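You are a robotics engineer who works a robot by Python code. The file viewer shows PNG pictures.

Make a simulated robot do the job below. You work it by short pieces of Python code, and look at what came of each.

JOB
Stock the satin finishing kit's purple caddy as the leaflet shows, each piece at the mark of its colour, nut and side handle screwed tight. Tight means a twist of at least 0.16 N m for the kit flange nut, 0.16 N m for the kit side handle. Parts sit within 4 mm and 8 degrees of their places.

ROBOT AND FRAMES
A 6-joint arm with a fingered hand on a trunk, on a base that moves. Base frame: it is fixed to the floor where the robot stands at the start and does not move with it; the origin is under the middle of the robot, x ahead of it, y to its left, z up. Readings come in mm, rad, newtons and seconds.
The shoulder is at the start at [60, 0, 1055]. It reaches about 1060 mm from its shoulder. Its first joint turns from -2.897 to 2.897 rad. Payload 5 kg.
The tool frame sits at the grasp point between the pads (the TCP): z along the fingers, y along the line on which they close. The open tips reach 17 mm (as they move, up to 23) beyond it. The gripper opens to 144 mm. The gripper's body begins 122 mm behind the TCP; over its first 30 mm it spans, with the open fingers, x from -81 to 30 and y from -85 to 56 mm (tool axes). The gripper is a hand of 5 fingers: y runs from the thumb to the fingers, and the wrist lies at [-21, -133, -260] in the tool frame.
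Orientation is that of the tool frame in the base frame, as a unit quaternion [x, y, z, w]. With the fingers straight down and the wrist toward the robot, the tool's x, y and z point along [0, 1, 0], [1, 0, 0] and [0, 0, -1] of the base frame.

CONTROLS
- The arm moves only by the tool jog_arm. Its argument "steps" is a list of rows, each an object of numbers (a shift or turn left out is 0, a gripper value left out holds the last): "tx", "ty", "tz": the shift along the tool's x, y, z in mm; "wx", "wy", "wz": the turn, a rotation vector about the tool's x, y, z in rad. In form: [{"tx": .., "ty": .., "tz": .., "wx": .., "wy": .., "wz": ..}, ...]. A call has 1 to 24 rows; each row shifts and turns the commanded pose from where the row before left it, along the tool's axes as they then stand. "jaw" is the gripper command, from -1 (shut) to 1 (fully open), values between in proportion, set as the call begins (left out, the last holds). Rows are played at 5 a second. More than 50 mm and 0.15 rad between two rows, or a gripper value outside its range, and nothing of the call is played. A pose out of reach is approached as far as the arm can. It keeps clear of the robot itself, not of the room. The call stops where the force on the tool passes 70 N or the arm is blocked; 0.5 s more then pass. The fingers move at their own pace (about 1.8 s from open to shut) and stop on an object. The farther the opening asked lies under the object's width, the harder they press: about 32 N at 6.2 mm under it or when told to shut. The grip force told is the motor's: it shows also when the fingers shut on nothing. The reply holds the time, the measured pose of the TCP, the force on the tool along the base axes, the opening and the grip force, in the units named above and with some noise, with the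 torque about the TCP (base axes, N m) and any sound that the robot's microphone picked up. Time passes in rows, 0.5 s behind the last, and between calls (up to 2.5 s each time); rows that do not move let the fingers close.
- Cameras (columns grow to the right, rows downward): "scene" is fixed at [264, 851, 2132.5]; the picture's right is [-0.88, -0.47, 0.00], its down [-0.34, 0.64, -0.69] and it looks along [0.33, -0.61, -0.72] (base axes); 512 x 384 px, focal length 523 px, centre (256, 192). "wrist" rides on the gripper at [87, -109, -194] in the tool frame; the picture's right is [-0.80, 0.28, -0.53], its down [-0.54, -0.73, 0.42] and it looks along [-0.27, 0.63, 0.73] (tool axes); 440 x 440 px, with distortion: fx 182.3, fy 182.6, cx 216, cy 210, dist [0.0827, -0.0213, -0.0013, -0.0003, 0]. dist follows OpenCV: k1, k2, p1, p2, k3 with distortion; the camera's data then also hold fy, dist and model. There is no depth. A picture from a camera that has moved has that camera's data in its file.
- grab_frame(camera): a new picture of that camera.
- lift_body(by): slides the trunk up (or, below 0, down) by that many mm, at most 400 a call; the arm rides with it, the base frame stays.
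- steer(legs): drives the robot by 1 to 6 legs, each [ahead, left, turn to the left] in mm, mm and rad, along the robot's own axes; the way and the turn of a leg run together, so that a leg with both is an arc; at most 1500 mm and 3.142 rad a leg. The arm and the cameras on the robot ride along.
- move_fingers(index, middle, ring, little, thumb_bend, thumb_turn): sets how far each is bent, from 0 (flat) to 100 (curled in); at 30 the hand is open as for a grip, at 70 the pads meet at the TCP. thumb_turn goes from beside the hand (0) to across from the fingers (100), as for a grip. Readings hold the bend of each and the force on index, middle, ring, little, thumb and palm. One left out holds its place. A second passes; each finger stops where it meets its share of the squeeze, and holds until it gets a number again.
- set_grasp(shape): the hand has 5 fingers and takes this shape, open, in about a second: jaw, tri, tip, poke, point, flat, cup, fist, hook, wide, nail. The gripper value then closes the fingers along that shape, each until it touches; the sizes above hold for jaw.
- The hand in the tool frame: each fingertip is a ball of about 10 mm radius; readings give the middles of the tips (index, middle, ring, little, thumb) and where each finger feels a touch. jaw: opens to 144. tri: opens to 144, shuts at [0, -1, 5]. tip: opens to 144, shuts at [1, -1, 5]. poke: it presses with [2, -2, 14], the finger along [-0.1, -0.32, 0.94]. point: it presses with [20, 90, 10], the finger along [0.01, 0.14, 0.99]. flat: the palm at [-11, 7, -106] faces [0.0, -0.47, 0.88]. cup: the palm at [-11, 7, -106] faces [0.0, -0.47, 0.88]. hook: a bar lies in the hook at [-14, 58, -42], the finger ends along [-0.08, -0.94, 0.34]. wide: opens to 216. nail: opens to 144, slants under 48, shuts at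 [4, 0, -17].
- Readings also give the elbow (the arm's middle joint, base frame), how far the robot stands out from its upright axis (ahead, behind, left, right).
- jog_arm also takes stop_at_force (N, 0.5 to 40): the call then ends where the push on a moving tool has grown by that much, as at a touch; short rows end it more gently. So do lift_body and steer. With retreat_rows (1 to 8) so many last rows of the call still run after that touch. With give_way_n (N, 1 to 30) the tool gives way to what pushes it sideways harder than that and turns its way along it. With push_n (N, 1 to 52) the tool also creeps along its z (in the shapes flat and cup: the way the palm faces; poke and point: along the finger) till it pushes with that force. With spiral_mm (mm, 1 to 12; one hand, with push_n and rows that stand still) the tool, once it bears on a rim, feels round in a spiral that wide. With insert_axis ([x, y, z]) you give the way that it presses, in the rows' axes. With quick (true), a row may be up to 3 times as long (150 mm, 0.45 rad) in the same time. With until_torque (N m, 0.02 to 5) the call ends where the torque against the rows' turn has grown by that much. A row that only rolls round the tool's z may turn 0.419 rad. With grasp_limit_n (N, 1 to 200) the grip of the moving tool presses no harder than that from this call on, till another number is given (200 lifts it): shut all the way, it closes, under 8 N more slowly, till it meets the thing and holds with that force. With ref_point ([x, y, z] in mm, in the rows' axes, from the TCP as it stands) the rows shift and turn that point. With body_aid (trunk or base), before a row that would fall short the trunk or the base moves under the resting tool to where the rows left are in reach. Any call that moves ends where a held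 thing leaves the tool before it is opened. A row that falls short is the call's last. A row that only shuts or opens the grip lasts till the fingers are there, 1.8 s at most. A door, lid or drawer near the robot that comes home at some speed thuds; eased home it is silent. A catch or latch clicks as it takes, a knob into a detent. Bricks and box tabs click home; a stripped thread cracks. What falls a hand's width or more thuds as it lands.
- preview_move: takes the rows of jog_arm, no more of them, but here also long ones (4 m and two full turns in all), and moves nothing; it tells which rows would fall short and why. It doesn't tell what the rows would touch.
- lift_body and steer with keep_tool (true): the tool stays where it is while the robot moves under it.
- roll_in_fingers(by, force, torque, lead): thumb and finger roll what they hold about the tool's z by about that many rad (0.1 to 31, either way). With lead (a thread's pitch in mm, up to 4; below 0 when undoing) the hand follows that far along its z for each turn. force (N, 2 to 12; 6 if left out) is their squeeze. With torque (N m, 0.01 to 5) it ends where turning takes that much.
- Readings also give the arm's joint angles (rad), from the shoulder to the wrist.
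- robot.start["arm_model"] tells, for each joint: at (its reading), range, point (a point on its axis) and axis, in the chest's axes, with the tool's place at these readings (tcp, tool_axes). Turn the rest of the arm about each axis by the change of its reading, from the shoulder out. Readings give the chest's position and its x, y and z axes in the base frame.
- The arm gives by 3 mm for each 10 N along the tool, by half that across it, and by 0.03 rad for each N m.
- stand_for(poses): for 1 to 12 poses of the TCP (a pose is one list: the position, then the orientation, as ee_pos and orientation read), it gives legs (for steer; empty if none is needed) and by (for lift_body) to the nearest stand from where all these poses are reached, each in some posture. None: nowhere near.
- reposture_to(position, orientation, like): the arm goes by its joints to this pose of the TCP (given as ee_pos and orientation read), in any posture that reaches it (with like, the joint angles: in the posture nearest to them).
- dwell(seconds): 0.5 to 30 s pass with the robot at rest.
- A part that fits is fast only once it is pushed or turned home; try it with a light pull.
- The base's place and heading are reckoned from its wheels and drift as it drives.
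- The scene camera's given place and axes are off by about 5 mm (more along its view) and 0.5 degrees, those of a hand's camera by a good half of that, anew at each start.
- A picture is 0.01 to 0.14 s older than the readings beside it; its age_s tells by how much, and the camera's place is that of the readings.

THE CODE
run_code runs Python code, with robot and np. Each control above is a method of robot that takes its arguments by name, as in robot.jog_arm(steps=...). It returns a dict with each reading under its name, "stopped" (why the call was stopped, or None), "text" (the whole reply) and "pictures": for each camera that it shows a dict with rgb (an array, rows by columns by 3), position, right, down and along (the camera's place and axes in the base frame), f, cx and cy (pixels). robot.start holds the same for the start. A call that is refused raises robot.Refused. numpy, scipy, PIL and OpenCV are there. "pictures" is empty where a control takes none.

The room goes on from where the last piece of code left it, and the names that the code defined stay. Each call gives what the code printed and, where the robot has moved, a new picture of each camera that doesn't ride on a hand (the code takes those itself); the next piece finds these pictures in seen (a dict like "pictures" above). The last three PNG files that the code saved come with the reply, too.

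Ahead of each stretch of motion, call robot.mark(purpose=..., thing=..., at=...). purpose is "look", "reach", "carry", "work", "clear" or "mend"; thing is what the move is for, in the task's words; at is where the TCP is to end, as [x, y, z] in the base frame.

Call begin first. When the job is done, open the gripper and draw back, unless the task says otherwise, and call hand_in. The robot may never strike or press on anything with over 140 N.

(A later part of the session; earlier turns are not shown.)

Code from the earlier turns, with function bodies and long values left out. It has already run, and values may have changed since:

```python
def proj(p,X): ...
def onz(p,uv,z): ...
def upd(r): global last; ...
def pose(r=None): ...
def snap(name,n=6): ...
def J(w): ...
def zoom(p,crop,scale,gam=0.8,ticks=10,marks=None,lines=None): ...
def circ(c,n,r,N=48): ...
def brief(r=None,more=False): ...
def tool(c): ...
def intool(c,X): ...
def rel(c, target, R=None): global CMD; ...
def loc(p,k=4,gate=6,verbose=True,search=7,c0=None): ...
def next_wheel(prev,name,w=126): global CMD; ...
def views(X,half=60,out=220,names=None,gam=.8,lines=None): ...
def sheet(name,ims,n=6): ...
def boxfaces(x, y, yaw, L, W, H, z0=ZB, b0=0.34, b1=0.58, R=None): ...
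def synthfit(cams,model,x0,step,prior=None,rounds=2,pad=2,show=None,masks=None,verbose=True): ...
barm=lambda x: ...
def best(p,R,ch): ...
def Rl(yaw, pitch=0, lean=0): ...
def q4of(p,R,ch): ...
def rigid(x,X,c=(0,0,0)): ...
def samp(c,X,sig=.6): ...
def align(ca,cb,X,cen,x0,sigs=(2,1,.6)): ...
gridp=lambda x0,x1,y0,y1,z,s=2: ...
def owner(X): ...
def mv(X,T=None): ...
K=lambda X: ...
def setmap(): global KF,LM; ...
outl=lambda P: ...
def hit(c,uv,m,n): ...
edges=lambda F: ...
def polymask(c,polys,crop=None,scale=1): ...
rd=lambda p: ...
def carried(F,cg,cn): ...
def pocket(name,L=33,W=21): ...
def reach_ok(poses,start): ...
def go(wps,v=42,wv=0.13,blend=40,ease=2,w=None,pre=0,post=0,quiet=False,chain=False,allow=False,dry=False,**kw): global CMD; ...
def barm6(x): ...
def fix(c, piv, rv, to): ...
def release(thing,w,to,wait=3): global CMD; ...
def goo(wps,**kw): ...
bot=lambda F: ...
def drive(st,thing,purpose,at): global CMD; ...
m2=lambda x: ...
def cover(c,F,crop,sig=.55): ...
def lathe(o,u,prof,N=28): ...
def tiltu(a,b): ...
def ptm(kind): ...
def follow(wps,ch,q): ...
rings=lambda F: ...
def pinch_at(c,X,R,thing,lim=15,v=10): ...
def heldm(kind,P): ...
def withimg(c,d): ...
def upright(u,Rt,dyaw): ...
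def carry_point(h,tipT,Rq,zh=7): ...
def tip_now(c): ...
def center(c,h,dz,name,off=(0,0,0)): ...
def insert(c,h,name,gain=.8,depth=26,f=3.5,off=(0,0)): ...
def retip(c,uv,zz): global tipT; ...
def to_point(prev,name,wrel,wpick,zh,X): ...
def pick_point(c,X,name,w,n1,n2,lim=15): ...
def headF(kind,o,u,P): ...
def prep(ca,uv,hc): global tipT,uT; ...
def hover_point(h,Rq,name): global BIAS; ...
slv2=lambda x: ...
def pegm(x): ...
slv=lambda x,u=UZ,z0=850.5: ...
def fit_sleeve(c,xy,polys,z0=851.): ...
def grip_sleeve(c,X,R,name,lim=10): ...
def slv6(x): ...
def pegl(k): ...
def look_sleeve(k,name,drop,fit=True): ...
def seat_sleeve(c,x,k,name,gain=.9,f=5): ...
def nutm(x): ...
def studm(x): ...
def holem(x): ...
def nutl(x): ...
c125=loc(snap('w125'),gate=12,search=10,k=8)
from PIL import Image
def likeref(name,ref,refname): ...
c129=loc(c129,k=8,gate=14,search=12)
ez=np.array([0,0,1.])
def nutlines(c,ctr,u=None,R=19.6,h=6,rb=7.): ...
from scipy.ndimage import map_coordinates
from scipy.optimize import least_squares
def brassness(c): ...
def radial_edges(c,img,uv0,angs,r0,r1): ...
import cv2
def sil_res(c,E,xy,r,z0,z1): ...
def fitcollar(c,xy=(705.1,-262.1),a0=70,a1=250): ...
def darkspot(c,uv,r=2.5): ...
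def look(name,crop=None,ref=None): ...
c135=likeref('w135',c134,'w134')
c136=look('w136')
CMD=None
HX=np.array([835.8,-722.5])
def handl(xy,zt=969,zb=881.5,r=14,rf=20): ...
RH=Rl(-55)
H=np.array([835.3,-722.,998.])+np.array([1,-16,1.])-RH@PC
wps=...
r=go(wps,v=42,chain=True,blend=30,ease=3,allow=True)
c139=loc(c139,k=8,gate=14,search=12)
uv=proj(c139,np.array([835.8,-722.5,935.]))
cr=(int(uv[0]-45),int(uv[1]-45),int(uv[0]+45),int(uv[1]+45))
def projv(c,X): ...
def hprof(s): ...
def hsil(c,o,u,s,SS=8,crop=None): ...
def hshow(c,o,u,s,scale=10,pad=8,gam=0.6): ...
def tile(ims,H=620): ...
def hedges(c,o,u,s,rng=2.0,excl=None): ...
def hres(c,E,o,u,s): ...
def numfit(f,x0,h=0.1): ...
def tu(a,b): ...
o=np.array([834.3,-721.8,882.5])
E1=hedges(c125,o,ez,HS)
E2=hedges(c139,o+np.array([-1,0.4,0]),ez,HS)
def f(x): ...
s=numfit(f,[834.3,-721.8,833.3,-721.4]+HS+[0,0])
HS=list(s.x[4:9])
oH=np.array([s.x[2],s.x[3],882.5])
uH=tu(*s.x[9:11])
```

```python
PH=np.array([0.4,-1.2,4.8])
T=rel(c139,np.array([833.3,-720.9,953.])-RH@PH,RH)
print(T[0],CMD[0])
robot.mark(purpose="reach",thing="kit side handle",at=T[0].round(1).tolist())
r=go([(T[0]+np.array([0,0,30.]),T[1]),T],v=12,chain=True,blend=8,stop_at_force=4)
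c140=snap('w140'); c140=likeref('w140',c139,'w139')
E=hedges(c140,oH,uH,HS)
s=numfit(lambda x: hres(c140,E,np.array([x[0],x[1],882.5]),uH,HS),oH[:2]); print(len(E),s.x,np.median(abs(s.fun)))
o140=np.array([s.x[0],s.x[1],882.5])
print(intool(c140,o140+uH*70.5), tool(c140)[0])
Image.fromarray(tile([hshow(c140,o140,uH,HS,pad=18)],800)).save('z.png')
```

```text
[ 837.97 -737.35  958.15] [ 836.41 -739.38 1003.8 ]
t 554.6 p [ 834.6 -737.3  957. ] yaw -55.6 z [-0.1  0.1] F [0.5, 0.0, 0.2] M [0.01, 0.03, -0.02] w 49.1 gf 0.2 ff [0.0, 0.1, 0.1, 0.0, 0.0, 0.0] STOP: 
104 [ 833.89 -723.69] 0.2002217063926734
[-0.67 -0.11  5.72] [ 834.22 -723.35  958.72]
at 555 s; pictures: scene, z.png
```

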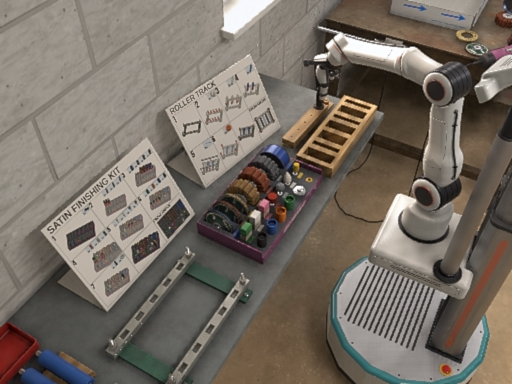

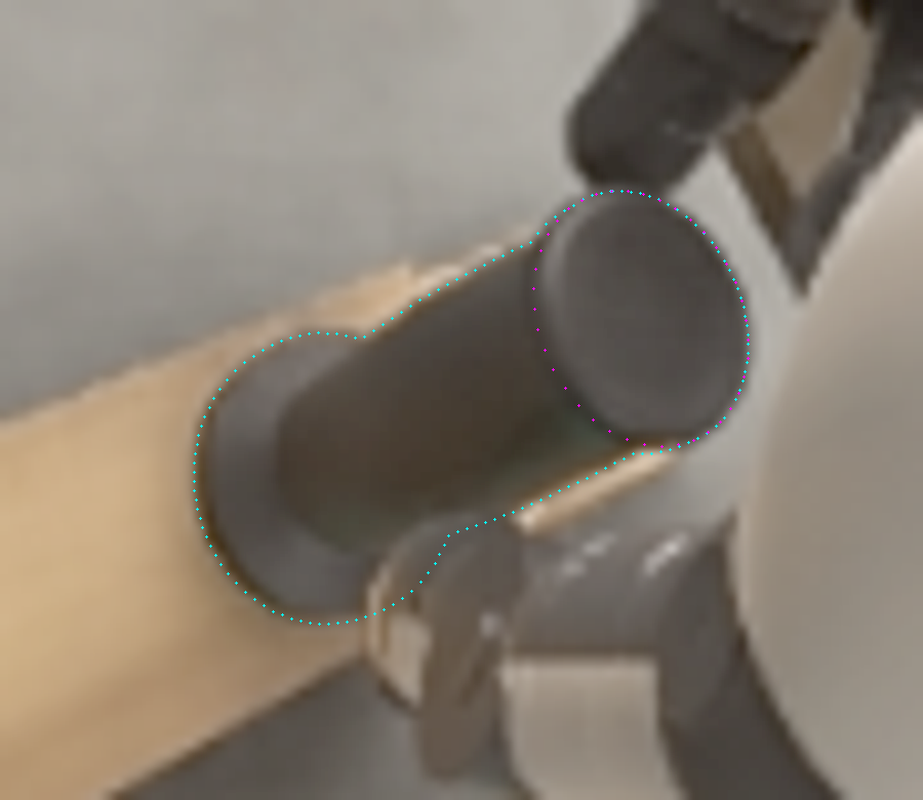

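```python
r=robot.jog_arm(steps=[{}]*3,jaw=-1,grasp_limit_n=16); upd(r); brief(more=True)
c141=snap('w141'); c141=likeref('w141',c139,'w139')
E=hedges(c141,o140,uH,HS)
s=numfit(lambda x: hres(c141,E,np.array([x[0],x[1],882.5]),tu(x[2],x[3]),HS),[o140[0],o140[1],0,0]); print(len(E),s.x,np.median(abs(s.fun)))
o141=np.array([s.x[0],s.x[1],882.5]); u141=tu(*s.x[2:])
print(intool(c141,o141+u141*70.5), intool(c141,o141), tool(c141)[0])
Image.fromarray(tile([hshow(c141,o141,u141,HS,pad=18)],800)).save('z.png')
```

```text
t 556.5 p [ 834.6 -737.4  956.8] yaw -55.6 z [-0.   0.1] F [-0.1, 0.2, -0.5] M [0.0, 0.01, 0.01] w 25.7 gf 16.3 ff [14.8, 0.0, 0.1, 0.0, 14.9, 0.0] STOP: 
    {'mean force': [-0.17, -0.07, 0.11], 'touch': [[0.0, 16.7, 4.8], None, None, None, [0.6, -14.7, 4.1]]}
   tips [[1.1, 23.1, 5.4], [-12.1, -6.0, -75.7], [-35.3, -10.0, -86.9], [-50.5, -10.0, -94.5], [1.0, -23.3, 3.6]] bend [62.0, 97.0, 99.0, 100.0, 63.0, 100.0] q [0.431, 0.093, 0.0, 1.782, -0.691, 0.866, 0.559] base [252.0, -435.3, -0.013] chest [253.4, -434.4, 954.7]
110 [ 834.46 -723.15    0.34   -2.54] 0.16553296691476932
[-1.19  2.79  5.63] [ 0.29 -0.35 76.04] [ 834.25 -723.28  958.54]
at 556 s; pictures: scene, z.png
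```

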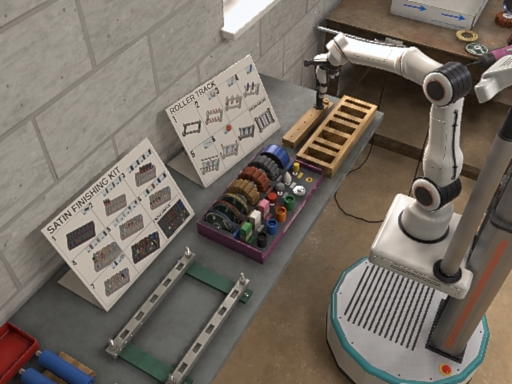

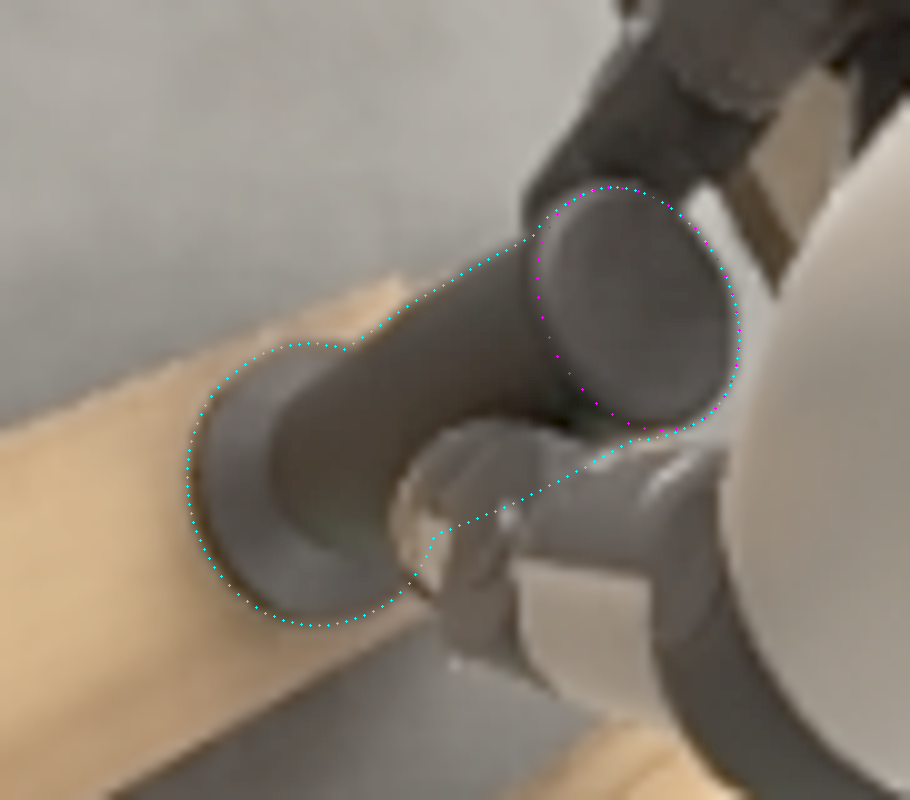

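```python
P0=CMD
robot.mark(purpose="carry",thing="kit side handle",at=[707,-352,990])
r=go([(P0[0]+np.array([0,0,20.]),P0[1]),(P0[0]+np.array([0,0,55.]),P0[1])],v=10,chain=True,blend=5,stop_at_force=8,allow=True)
brief(more=True)
c142=snap('w142'); c142=likeref('w142',c139,'w139')
def hfit(c,x0,zf=73.,n=2,rng=2.0,show=True):
    # x: flange centre x,y in the tool frame; axis tilt (tool x, y per up), degrees
    p,Rt=tool(c); x=np.array(x0,float)
    def pu(x):
        u=np.array([np.radians(x[2]),np.radians(x[3]),-1.]); u/=np.linalg.norm(u)
        return p+Rt@np.array([x[0],x[1],zf]),Rt@u
    for i in range(n):
        E=hedges(c,*pu(x),HS,rng=rng)
        s=numfit(lambda x: hres(c,E,*pu(x),HS),x); x=s.x
    o,u=pu(x)
    print('n',len(E),'x',x.round(2),'med',np.median(abs(s.fun)).round(2),'grip',intool(c,o+u*(zf-4.6)).round(2),'map',o.round(2),'tilt',np.degrees(u[:2]).round(2))
    return x,o,u
x141,_,_=hfit(c141,[1,-1.5,-1,2.5])
x142,o,u=hfit(c142,x141,n=3)
Image.fromarray(tile([hshow(c142,o,u,HS,pad=25)],800)).save('z.png')
```

```text
t 559.2 p [ 834.6 -737.9 1012.8] yaw -55.6 z [0. 0.] F [0.3, -0.3, -0.4] M [0.03, -0.02, 0.04] w 25.6 gf 15.8 ff [14.7, 0.0, 0.1, 0.1, 14.8, 0.0] STOP: 
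    {'touch': [[-0.1, 15.1, 5.4], None, None, None, [1.5, -13.7, 4.5]]}
t 559.2 p [ 834.6 -737.9 1012.8] yaw -55.6 z [0. 0.] F [0.3, -0.3, -0.4] M [0.03, -0.02, 0.04] w 25.6 gf 15.8 ff [14.7, 0.0, 0.1, 0.1, 14.8, 0.0] STOP: 
    {'touch': [[-0.1, 15.1, 5.4], None, None, None, [1.5, -13.7, 4.5]]}
   tips [[1.1, 23.1, 5.4], [-11.7, -4.2, -83.9], [-36.3, -5.8, -93.2], [-52.2, -5.9, -99.5], [1.0, -23.3, 3.6]] bend [62.0, 100.0, 100.0, 100.0, 63.0, 100.0] q [0.431, 0.07, 0.0, 1.672, -0.681, 1.009, 0.438] base [252.0, -435.3, -0.013] chest [253.4, -434.4, 954.7]
n 119 x [ 0.9  -1.3  -0.23  1.83] med 0.12 grip [0.62 0.88 4.64] map [ 834.41 -722.01  885.54] tilt [ 0.72 -1.39]
n 98 x [ 1.37 -1.5  -3.07  4.86] med 0.19 grip [-2.28  4.27  4.94] map [ 832.74 -721.95  939.85] tilt [ 0.17 -5.59]
at 559 s; pictures: scene, z.png
```

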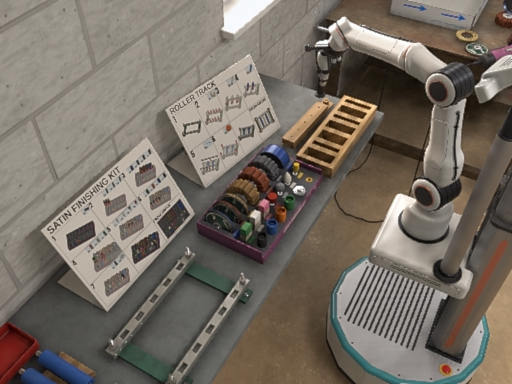

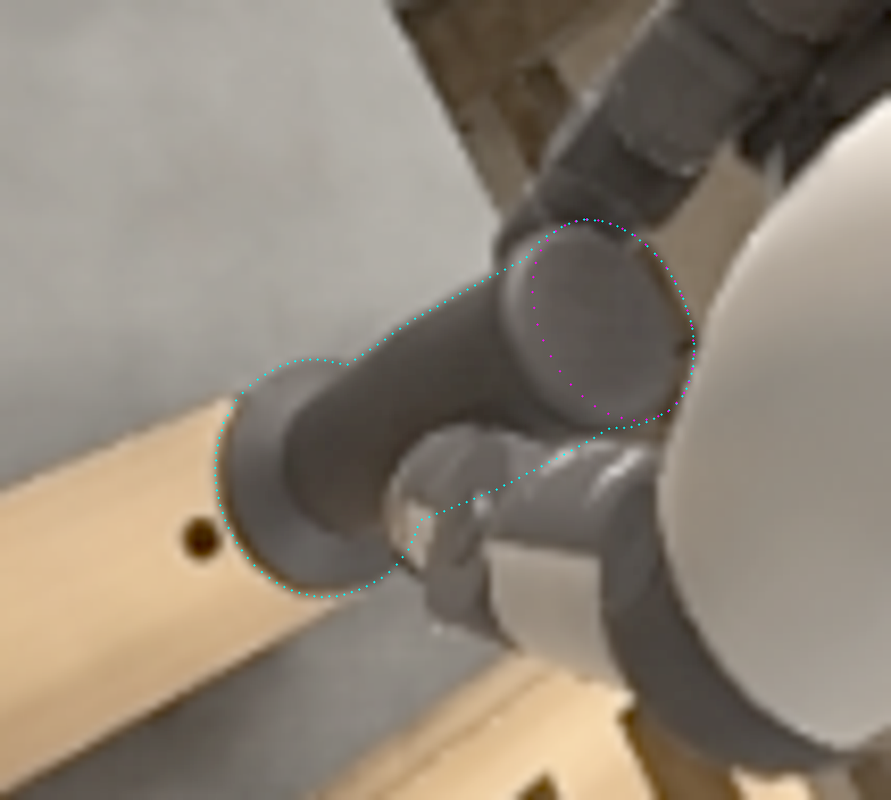

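```python
GP=np.array([0.7,0.8,4.8])
def hfit2(c,x0,zf=73.,n=2,rng=1.5,G=None):
    G=GP if G is None else G
    p,Rt=tool(c); x=np.array(x0,float)
    def pu(x):
        F=np.array([x[0],x[1],zf]); u=G-F; u/=np.linalg.norm(u)
        return p+Rt@F,Rt@u
    for i in range(n):
        o,u=pu(x)
        E=hedges(c,o,u,HS,rng=rng)
        top=projv(c,(o+u*HS[0])[None])[0]
        E=E[np.linalg.norm(E-top,axis=1)>22]
        s=numfit(lambda x: hres(c,E,*pu(x),HS),x); x=s.x
    o,u=pu(x)
    print('n',len(E),'x',x.round(2),'med',np.median(abs(s.fun)).round(2),'map',o.round(2),'tilt',np.degrees(u[:2]).round(2))
    return x,o,u
xf,o,u=hfit2(c142,[1.3,-1.5])
im1=hshow(c142,o,u,HS,pad=15)
ut=GP-np.array([xf[0],xf[1],73.]); ut/=np.linalg.norm(ut)
from scipy.spatial.transform import Rotation as Rot
def uprightR(R,ut):
    a=R@ut; v=np.cross(a,ez); s=np.linalg.norm(v)
    return Rot.from_rotvec(v/s*np.arcsin(s)).as_matrix()@R
RU=uprightR(Rl(-58),ut); print(RU@ut, RU[:,2])
FL=np.array([xf[0],xf[1],73.])
H=np.array([702.8,-337.3,945.])+np.array([4.,-14.5,0])-RU@FL
wps=[(np.array([800.,-680.,1025.]),Rl(-56)),(np.array([715.,-460.,1028.]),RU),(H,RU)]
go(wps,v=42,chain=True,dry=True)
r=go(wps,v=38,chain=True,blend=50,ease=3)
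brief(more=True)
BIAS=np.array([4.,-14.5,0])
c143=look('w143')
xf,o,u=hfit2(c143,xf)
uv=proj(c143,np.array([702.8,-337.3,900.]))
crop=(int(uv[0]-40),int(uv[1]-40),int(uv[0]+55),int(uv[1]+35))
L=[circ(np.array([702.8,-337.3,882.3]),ez,11),circ(np.array([702.8,-337.3,882.3]),ez,4.7,20)]
Image.fromarray(tile([im1,hshow(c143,o,u,HS,pad=15)],700)).save('z0.png')
Image.fromarray(zoom(c143,crop,11,gam=0.6,lines=L)).save('z.png')
Image.fromarray(c143['rgb']).resize((880,880),Image.LANCZOS).save('full.png')
```

```text
n 66 x [ 0.71 -1.05] med 0.13 map [ 832.47 -722.7   939.85] tilt [ 0.77 -1.15]
[-0. -0.  1.] [ 0.01 -0.02 -1.  ]
12 rows every row is in reach
fingertips at the last pose, as now bent (base frame): [[718.0, -370.0, 1013.0], [692.0, -352.0, 1102.0], [670.0, -362.0, 1111.0], [656.0, -370.0, 1118.0], [694.0, -331.0, 1013.0]]
t 563.0 p [ 703.3 -350.5 1017.5] yaw -58.3 z [ 0.8 -1.4] F [0.9, 0.4, -0.3] M [0.02, 0.0, 0.05] w 25.6 gf 16.4 ff [14.7, 0.0, 0.1, 0.0, 14.7, 0.1] STOP: 
    {'touch': [[0.2, 16.3, 4.9], None, None, None, [1.6, -14.2, 3.8]]}
t 563.0 p [ 703.3 -350.5 1017.5] yaw -58.3 z [ 0.8 -1.4] F [0.9, 0.4, -0.3] M [0.02, 0.0, 0.05] w 25.6 gf 16.4 ff [14.7, 0.0, 0.1, 0.0, 14.7, 0.1] STOP: 
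    {'touch': [[0.2, 16.3, 4.9], None, None, None, [1.6, -14.2, 3.8]]}
   tips [[1.1, 23.1, 5.4], [-11.7, -4.2, -83.9], [-36.3, -5.8, -93.2], [-52.2, -5.9, -99.5], [0.8, -21.9, 3.5]] bend [62.0, 100.0, 100.0, 100.0, 63.0, 100.0] q [-0.579, -0.264, 0.0, 2.007, -1.211, 1.738, 1.155] base [252.0, -435.3, -0.013] chest [253.1, -433.3, 955.0]
loc sift 133 lm 0 caddy 0 med 0.53 shift [-2.58 13.4   0.75] rot [ 4.3  -3.49 -3.95] TOOL [ 701.03 -335.64 1018.66]
n 44 x [ 0.85 -1.4 ] med 0.13 map [ 701.86 -335.65  945.65] tilt [ 0.2  -0.34]
at 563 s; pictures: scene, z0.png, z.png, full.png
```

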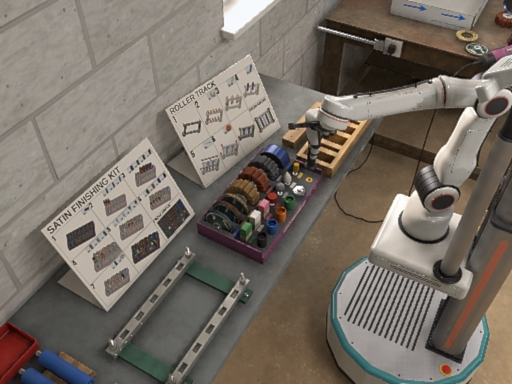

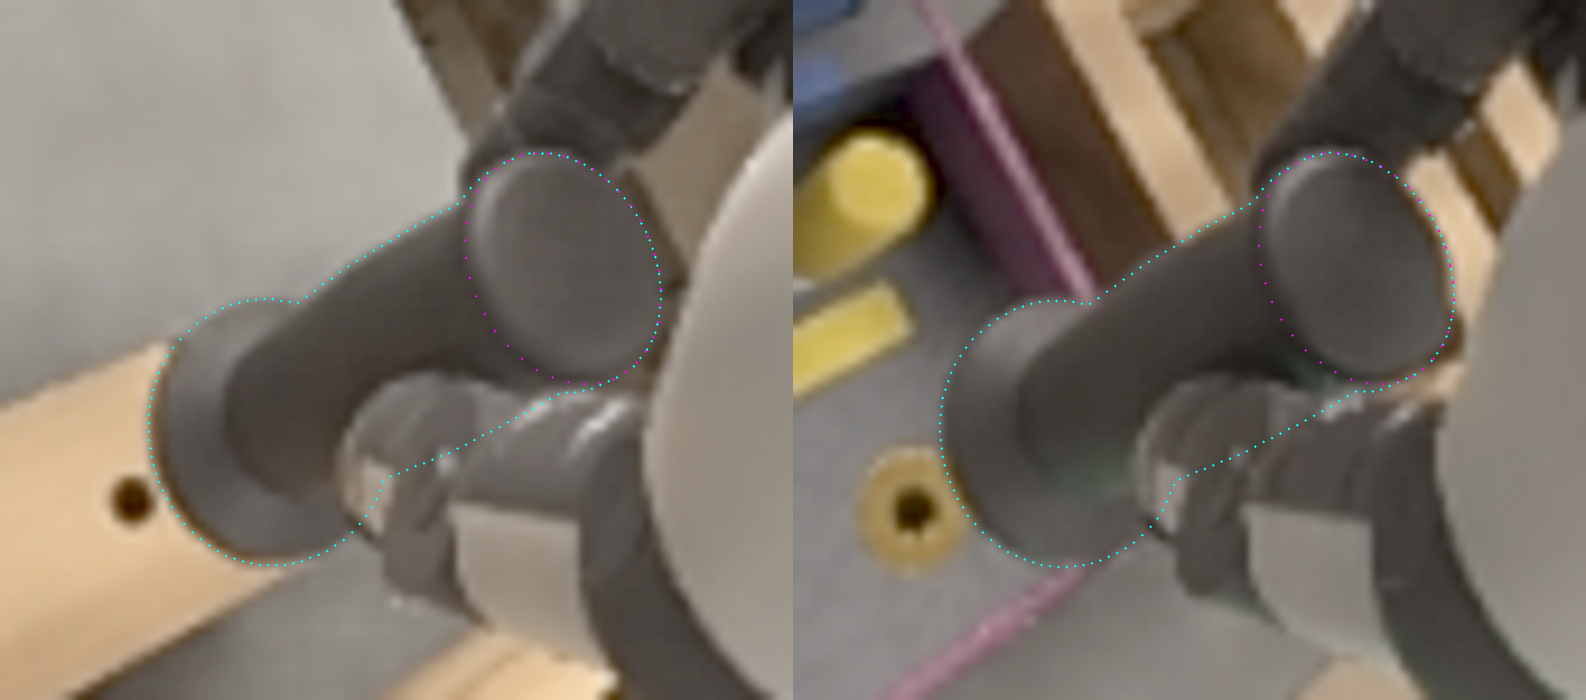

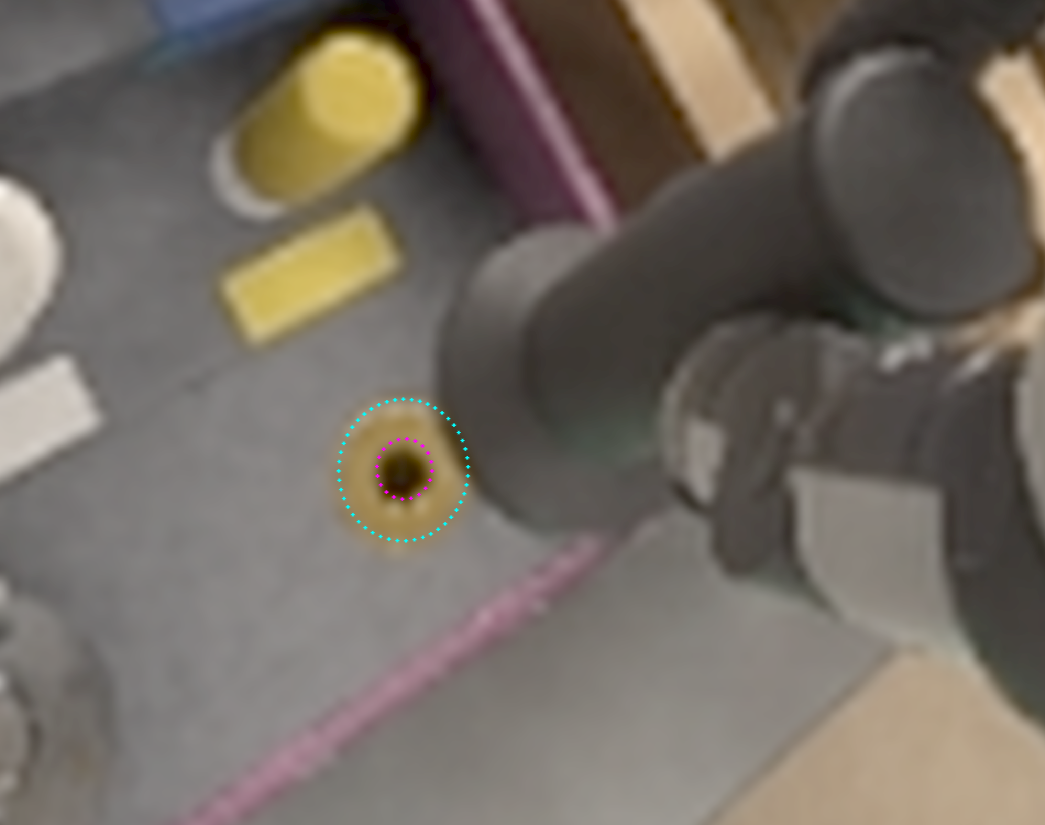

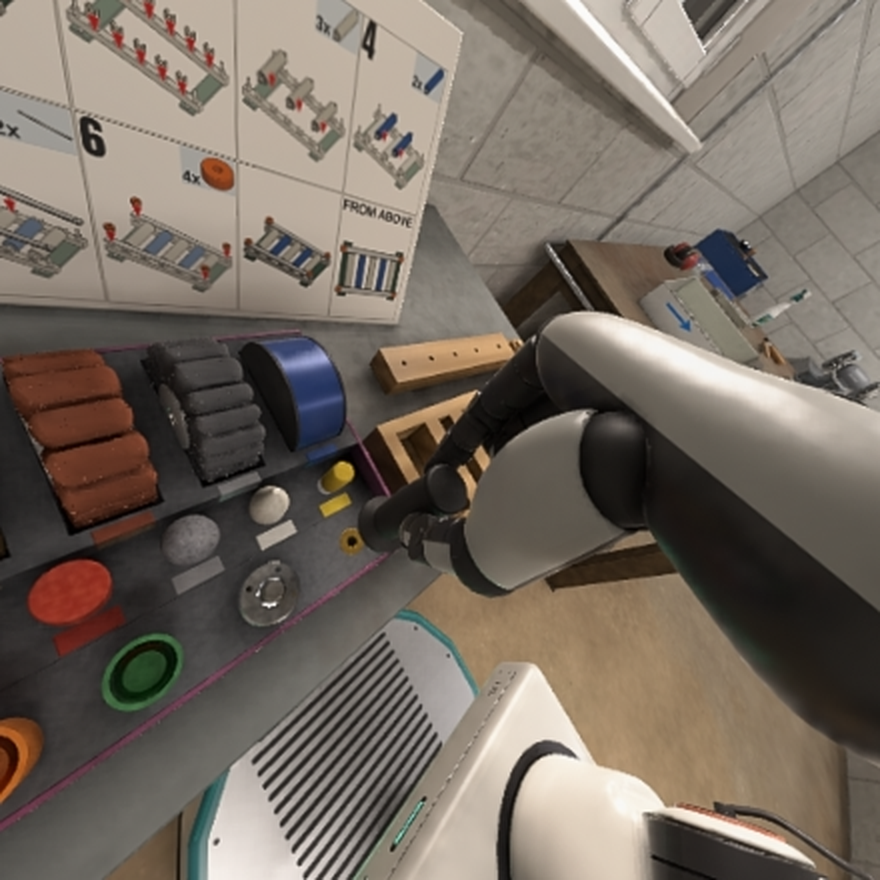

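```python
hu=darkspot(c143,(crop[0]+400/11-0.5,crop[1]+474/11-0.5),r=3.6)
TH2=onz(c143,hu,882.3); print(hu,TH2)
xf=np.array([0.8,-1.25])
ut=GP-np.array([xf[0],xf[1],73.]); ut/=np.linalg.norm(ut)
FL=np.array([xf[0],xf[1],73.])
RU=uprightR(Rl(-58),ut)
T=rel(c143,np.array([TH2[0],TH2[1],907.])-RU@FL,RU)
print(T[0],CMD[0])
robot.mark(purpose="carry",thing="kit side handle",at=T[0].round(1).tolist())
r=go([(T[0]+np.array([0,0,20.]),T[1]),T],v=10,chain=True,blend=8,stop_at_force=2.5,allow=True)
c144=look('w144')
xf,o,u=hfit2(c144,xf)
uv=proj(c144,np.array([702.8,-337.3,900.]))
crop=(int(uv[0]-50),int(uv[1]-40),int(uv[0]+55),int(uv[1]+45))
L=[circ(TH2,ez,11),circ(TH2,ez,4.7,20),circ(np.array([705.1,-262.3,898.5]),ez,19.6)]
Image.fromarray(np.hstack([tile([zoom(c144,crop,11,gam=0.6,lines=L)],800),tile([hshow(c144,o,u,HS,pad=10)],800)])).save('z.png')
```

```text
[175.53 270.21] [ 702.07 -336.4   882.3 ]
[ 705.67 -351.71  979.35] [ 705.71 -351.38 1018.  ]
t 565.5 p [ 706.  -351.7  979. ] yaw -58.4 z [ 0.9 -1.8] F [0.8, -0.4, -0.3] M [0.03, 0.0, 0.02] w 24.8 gf 16.0 ff [14.5, 0.0, 0.1, 0.1, 14.6, 0.0] STOP: 
    {'touch': [[-0.8, 16.3, 4.7], None, None, None, [1.2, -15.1, 4.8]]}
loc sift 116 lm 2 caddy 0 med 0.46 shift [-4.35 12.58  0.43] rot [ 3.31 -4.99 -5.74] TOOL [ 700.97 -336.47  980.37]
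n 44 x [ 0.97 -0.96] med 0.1 map [ 702.36 -337.48  907.38] tilt [-0.25  0.46]
at 566 s; pictures: scene, z.png
```

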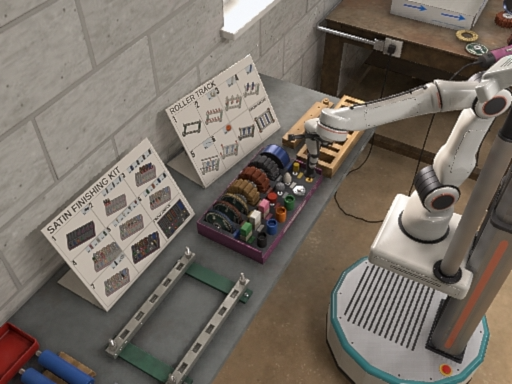

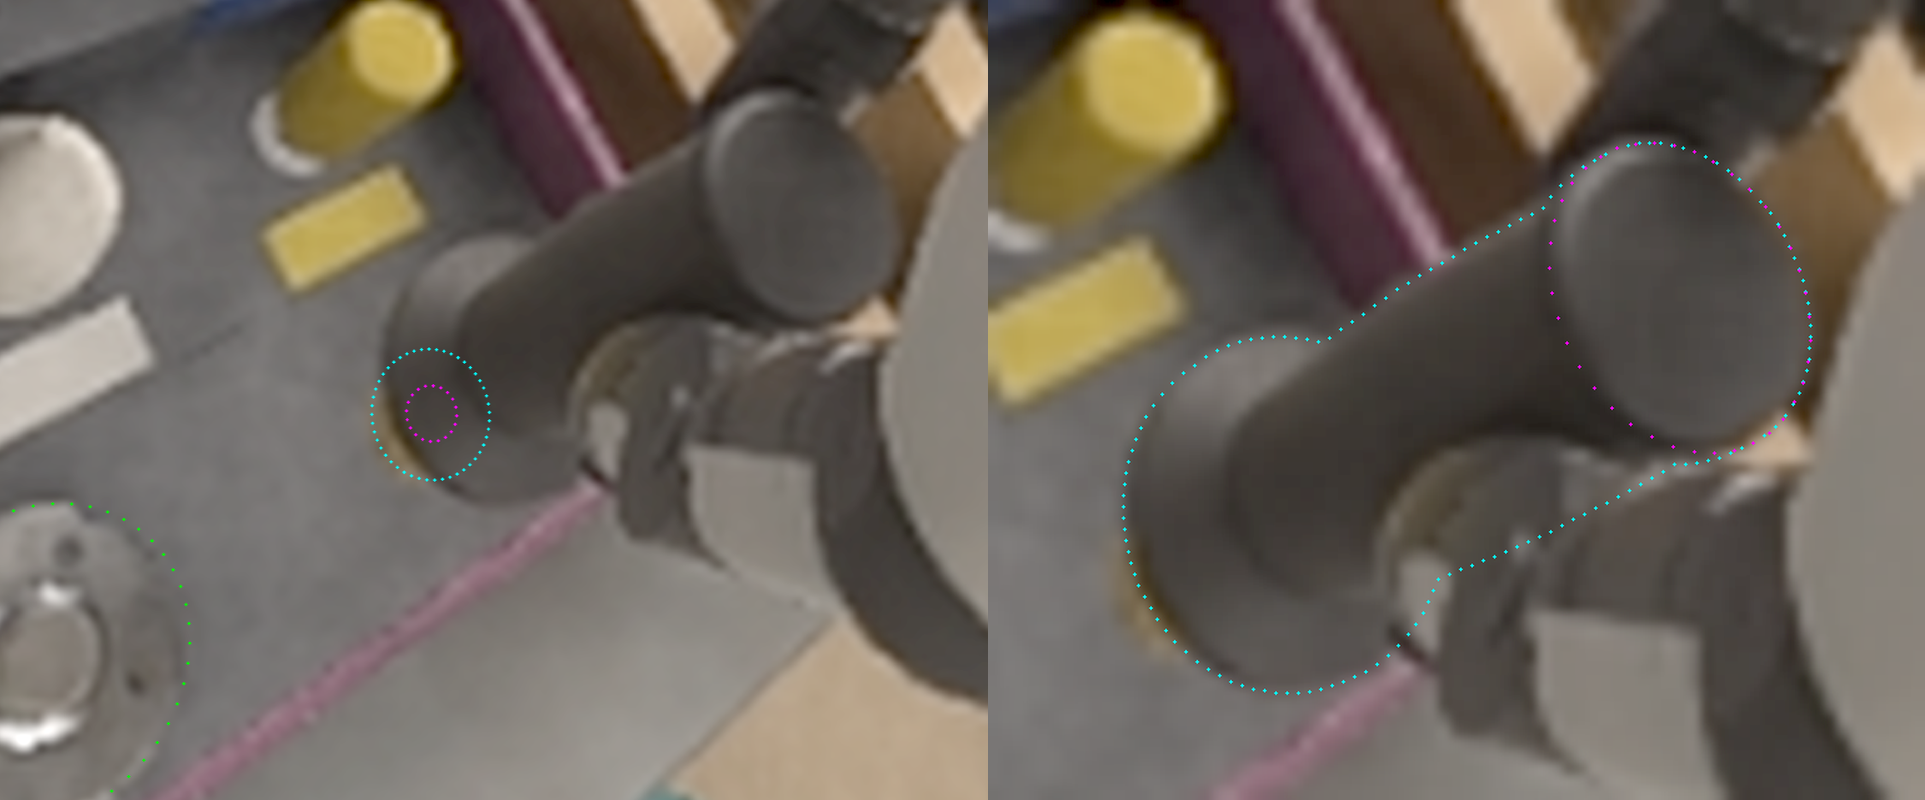

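```python
def markc(c,X,kind):
    uv=proj(c,np.array(X)); a=c['rgb'].astype(float)
    xs,ys=np.meshgrid(np.arange(-17,17.01,0.25),np.arange(-9,9.01,0.25))
    P=np.c_[X[0]+ys.ravel(),X[1]+xs.ravel(),np.full(xs.size,882.2)]
    U=projv(c,P)
    g=(a[...,0]+a[...,1])/2-(a[...,2] if kind=='y' else 0)
    v=map_coordinates(g,[U[:,1],U[:,0]],order=1)
    lo,hi=np.percentile(v,20),np.percentile(v,85)
    w=(v>(lo+hi)/2).reshape(xs.shape).astype(np.uint8)
    n,lab=cv2.connectedComponents(w); w=(lab==lab[w.shape[0]//2,w.shape[1]//2]).ravel()
    return P[w].mean(0)[:2],w.sum()/16
Xy=onz(c144,(crop[0]+345/9.41*1-0.5,crop[1]+230/9.41-0.5),882.2); Xw=onz(c144,(crop[0]+60/9.41-0.5,crop[1]+372/9.41-0.5),882.2)
print(Xy,Xw)
for cc in [c143,c144]:
    print(markc(cc,Xy,'y'),markc(cc,Xw,'w'))
```

```text
[ 738.19 -339.04  882.2 ] [ 740.23 -286.49  882.2 ]
(array([ 737.64, -339.53]), np.float64(283.125)) (array([ 739.92, -286.19]), np.float64(327.5625))
(array([ 737.6 , -339.54]), np.float64(292.9375)) (array([ 739.72, -285.96]), np.float64(324.375))
at 566 s; pictures: none, as the robot has not moved
```

```python
P0=CMD
d=np.array([-0.35,1.2,0])
robot.mark(purpose="work",thing="kit side handle",at=(P0[0]+d+np.array([0,0,-20.])).round(1).tolist())
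r=go([(P0[0]+d+np.array([0,0,-3.]),P0[1]),(P0[0]+d+np.array([0,0,-25.]),P0[1])],v=2.2,ease=0,chain=True,blend=1,stop_at_force=2.5,allow=True)
brief(more=True)
c145=look('w145')
xf,o,u=hfit2(c145,xf)
Image.fromarray(np.hstack([tile([zoom(c145,crop,11,gam=0.6,lines=L)],800),tile([hshow(c145,o,u,HS,pad=10)],800)])).save('z.png')
```

```text
t 568.0 p [ 705.2 -351.3  962. ] yaw -58.4 z [ 0.9 -1.8] F [-0.6, -1.9, -0.7] M [-0.03, 0.04, 0.01] w 24.4 gf 16.1 ff [15.5, 0.0, 0.1, 0.0, 14.1, 0.1] STOP: stopped in row 10: the force on the tool changed by as much as was asked; the commanded po
    {'touch': [[0.4, 16.2, 5.6], None, None, None, [1.3, -14.4, 4.3]]}
t 568.0 p [ 705.2 -351.3  962. ] yaw -58.4 z [ 0.9 -1.8] F [-0.6, -1.9, -0.7] M [-0.03, 0.04, 0.01] w 24.4 gf 16.1 ff [15.5, 0.0, 0.1, 0.0, 14.1, 0.1] STOP: stopped in row 10: the force on the tool changed by as much as was asked; the commanded po
    {'touch': [[0.4, 16.2, 5.6], None, None, None, [1.3, -14.4, 4.3]]}
   tips [[0.2, 23.1, 5.9], [-11.7, -4.2, -83.9], [-36.3, -5.8, -93.2], [-52.2, -5.9, -99.5], [0.5, -21.7, 3.7]] bend [62.0, 100.0, 100.0, 100.0, 64.0, 100.0] q [-0.59, -0.236, 0.0, 2.122, -1.18, 1.606, 1.311] base [252.0, -435.3, -0.013] chest [253.1, -433.5, 954.9]
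loc sift 111 lm 2 caddy 0 med 0.49 shift [-4.55 14.61  0.83] rot [ 2.43 -2.99 -5.49] TOOL [ 700.55 -335.01  963.35]
n 36 x [ 1.19 -0.8 ] med 0.09 map [ 702.11 -336.07  890.36] tilt [-0.4  0.5]
at 568 s; pictures: scene, z.png
```

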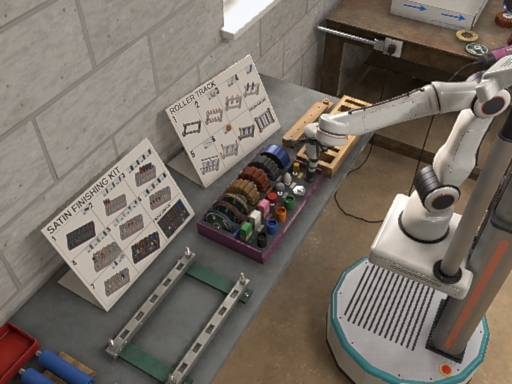

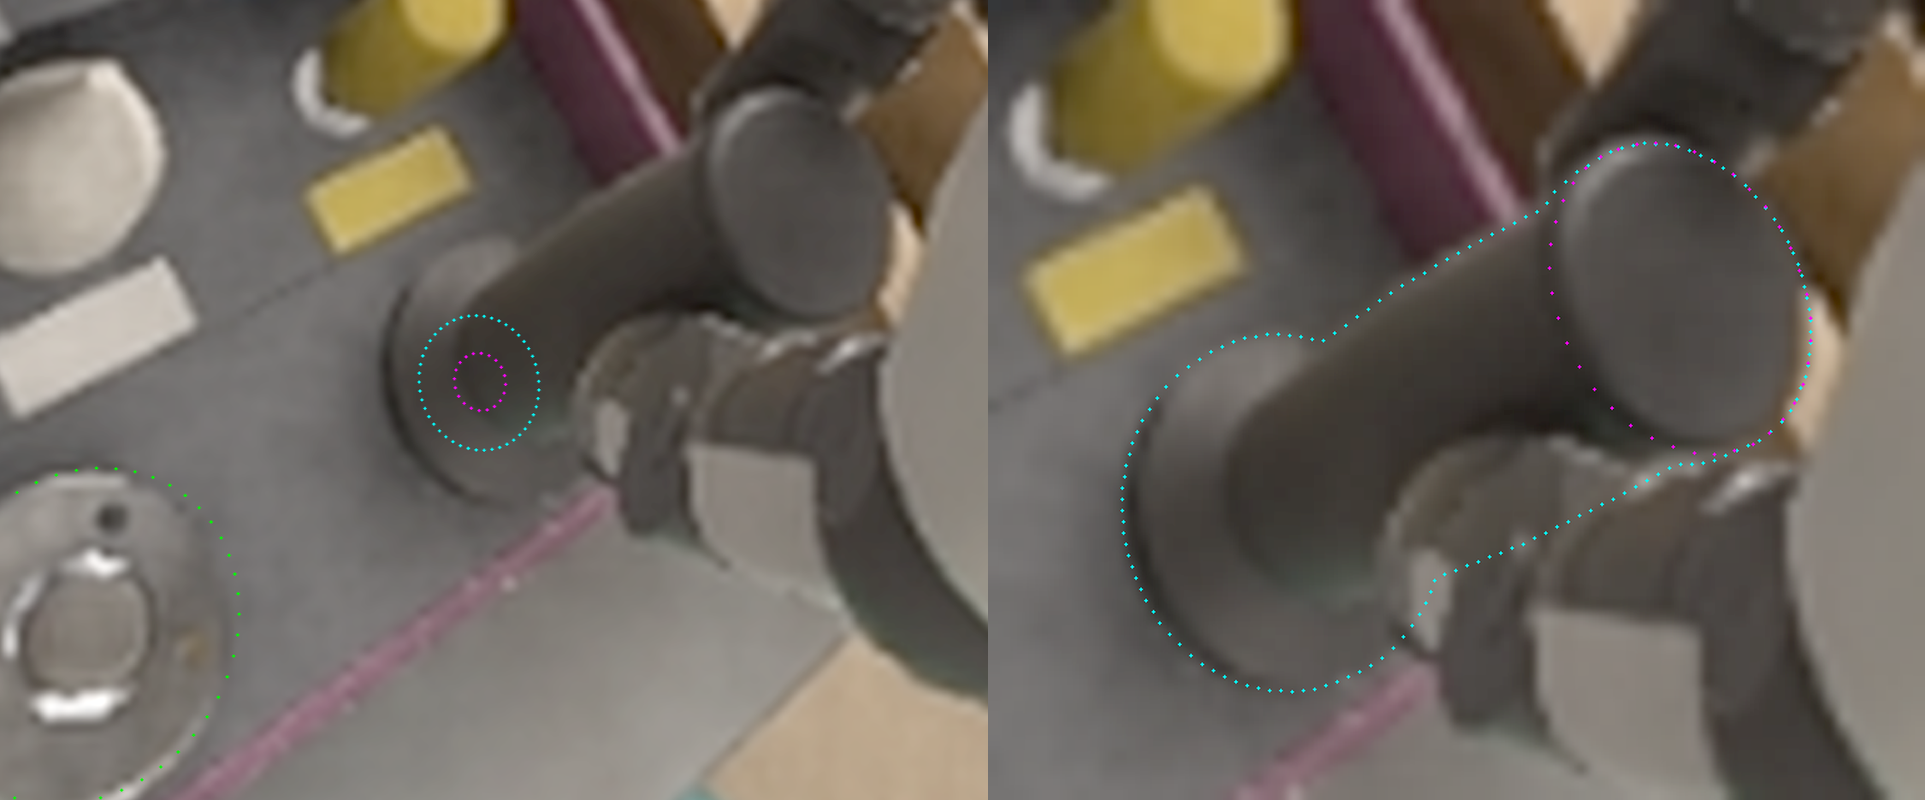

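```python
p,Rt=pose()
d=Rt.T@np.array([-0.15,-0.5,0]); ax=Rt.T@np.array([0,0,-1.])
r=robot.jog_arm(steps=[{'tx':float(d[0]),'ty':float(d[1])}]+[{}]*7,push_n=3,insert_axis=ax.tolist()); upd(r); CMD=None
brief(more=True)
c146=look('w146')
xf,o,u=hfit2(c146,xf)
Image.fromarray(np.hstack([tile([zoom(c146,crop,11,gam=0.6,lines=L)],800),tile([hshow(c146,o,u,HS,pad=10)],800)])).save('z.png')
```

```text
t 569.8 p [ 705.1 -351.3  961.8] yaw -58.3 z [ 0.9 -1.9] F [0.3, -2.0, 3.7] M [0.02, 0.02, 0.01] w 24.4 gf 15.7 ff [16.0, 0.0, 0.1, 0.0, 14.3, 0.0] STOP: 
    {'mean force': [0.27, -1.54, 2.66], 'touch': [[0.3, 16.0, 5.0], None, None, None, [0.9, -13.9, 5.3]]}
   tips [[0.2, 23.1, 5.9], [-11.7, -4.2, -83.9], [-36.3, -5.8, -93.2], [-52.2, -5.9, -99.5], [0.5, -21.7, 3.7]] bend [62.0, 100.0, 100.0, 100.0, 64.0, 100.0] q [-0.59, -0.237, 0.0, 2.124, -1.18, 1.602, 1.314] base [252.0, -435.3, -0.013] chest [253.1, -433.4, 955.0]
loc sift 111 lm 10 caddy 0 med 0.33 shift [-4.55 13.51  0.87] rot [ 4.93 -3.29 -4.41] TOOL [ 700.51 -335.16  962.61]
n 40 x [ 1.12 -0.74] med 0.12 map [ 702.27 -336.29  889.63] tilt [-0.56  0.57]
at 570 s; pictures: scene, z.png
```

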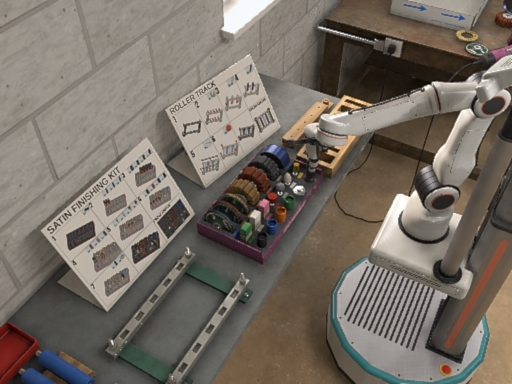

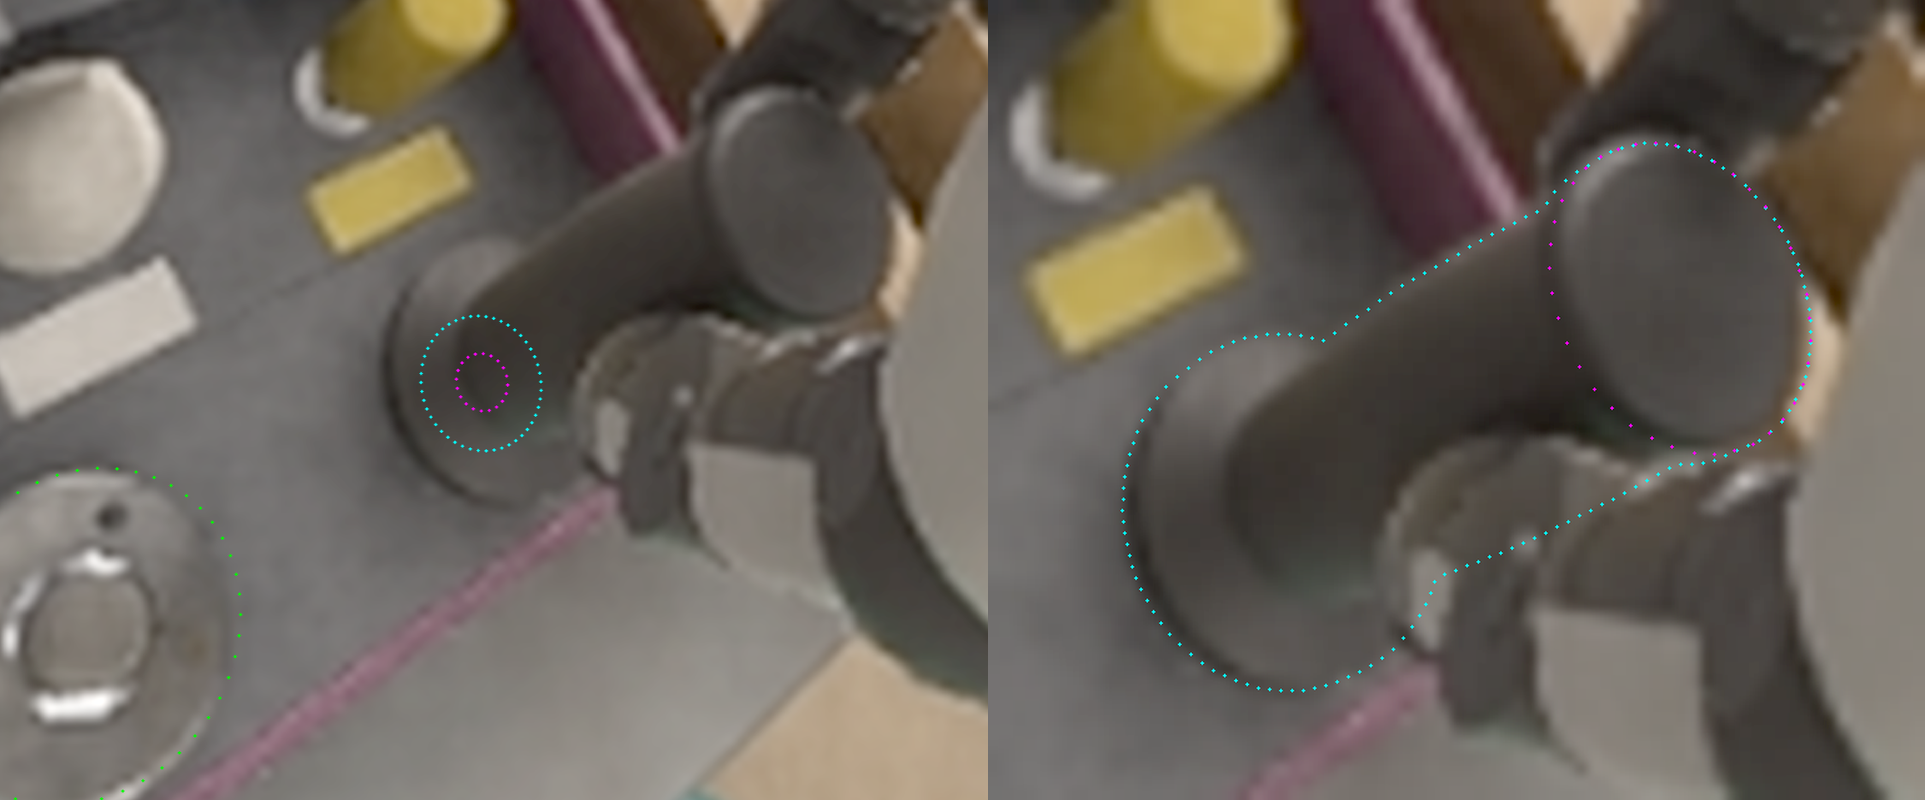

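```python
robot.mark(purpose="work",thing="kit side handle",at=[705,-351,958])
r=robot.roll_in_fingers(by=20,force=10,torque=0.22,lead=1.4); upd(r); CMD=None
print(r['text'])
c147=look('w147')
Image.fromarray(c147['rgb']).resize((880,880),Image.LANCZOS).save('full.png')
def hfitz(c,xy=(702.1,-336.4),z0=887.):
    x=np.array([xy[0],xy[1],z0])
    for i in range(3):
        o=np.array([xy[0],xy[1],x[2]])
        E=hedges(c,o,ez,HS,rng=2.0)
        s=numfit(lambda x: np.r_[hres(c,E,x,ez,HS),(x[:2]-np.array(xy))*3],x); x=s.x
    print('n',len(E),x.round(2),np.median(abs(s.fun)).round(2)); return x
xa=hfitz(c146,z0=889.6); xb=hfitz(c147)
Image.fromarray(tile([hshow(c146,xa,ez,HS,pad=15),hshow(c147,xb,ez,HS,pad=15)],750)).save('z.png')
```

```text
t: 635.4
ee_pos: [704.7, -351.7, 957.4]
orientation: [0.973, -0.229, 0.014, 0.015]
force: [0.0, -0.1, -0.9]
mean force: [-0.59, 0.48, -0.26]
moment: [0.01, 0.01, 0.02]
grip_width: 35.0
finger_force: 0.1
shape: tip
bend: [59.0, 93.0, 95.0, 96.0, 60.0, 100.0]
finger forces: [0.0, 0.0, 0.0, 0.1, 0.0, 0.1]
fingertips: [[-0.3, 27.5, 5.8], [-12.0, -5.3, -68.3], [-35.3, -9.1, -79.0], [-51.5, -10.6, -87.6], [-1.2, -28.5, 3.9]]
joint angles: [-0.49, 0.11, 0.0, 1.773, -1.213, 2.25, 1.735]
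elbow: [380.0, -401.7, 1301.1]
trunk travel left (down, up): [-365.0, 225.0]
robot x, y, heading: [252.0, -435.3, -0.013]
stands out: [599.0, 319.0, 319.0, 319.0]
chest position: [253.5, -433.2, 955.0]
chest axes: [[0.9999, -0.013, -0.0006], [0.013, 0.9999, -0.0009], [0.0006, 0.0009, 1.0]]
fingers rolled: 18.5
strokes: 26
stopped: the twist at the wrist rose to the torque asked for
loc: few 0
n 81 [ 701.86 -336.45  888.84] 0.25
n 28 [ 702.11 -336.43  888.82] 0.6
at 635 s; pictures: scene, full.png, z.png
```

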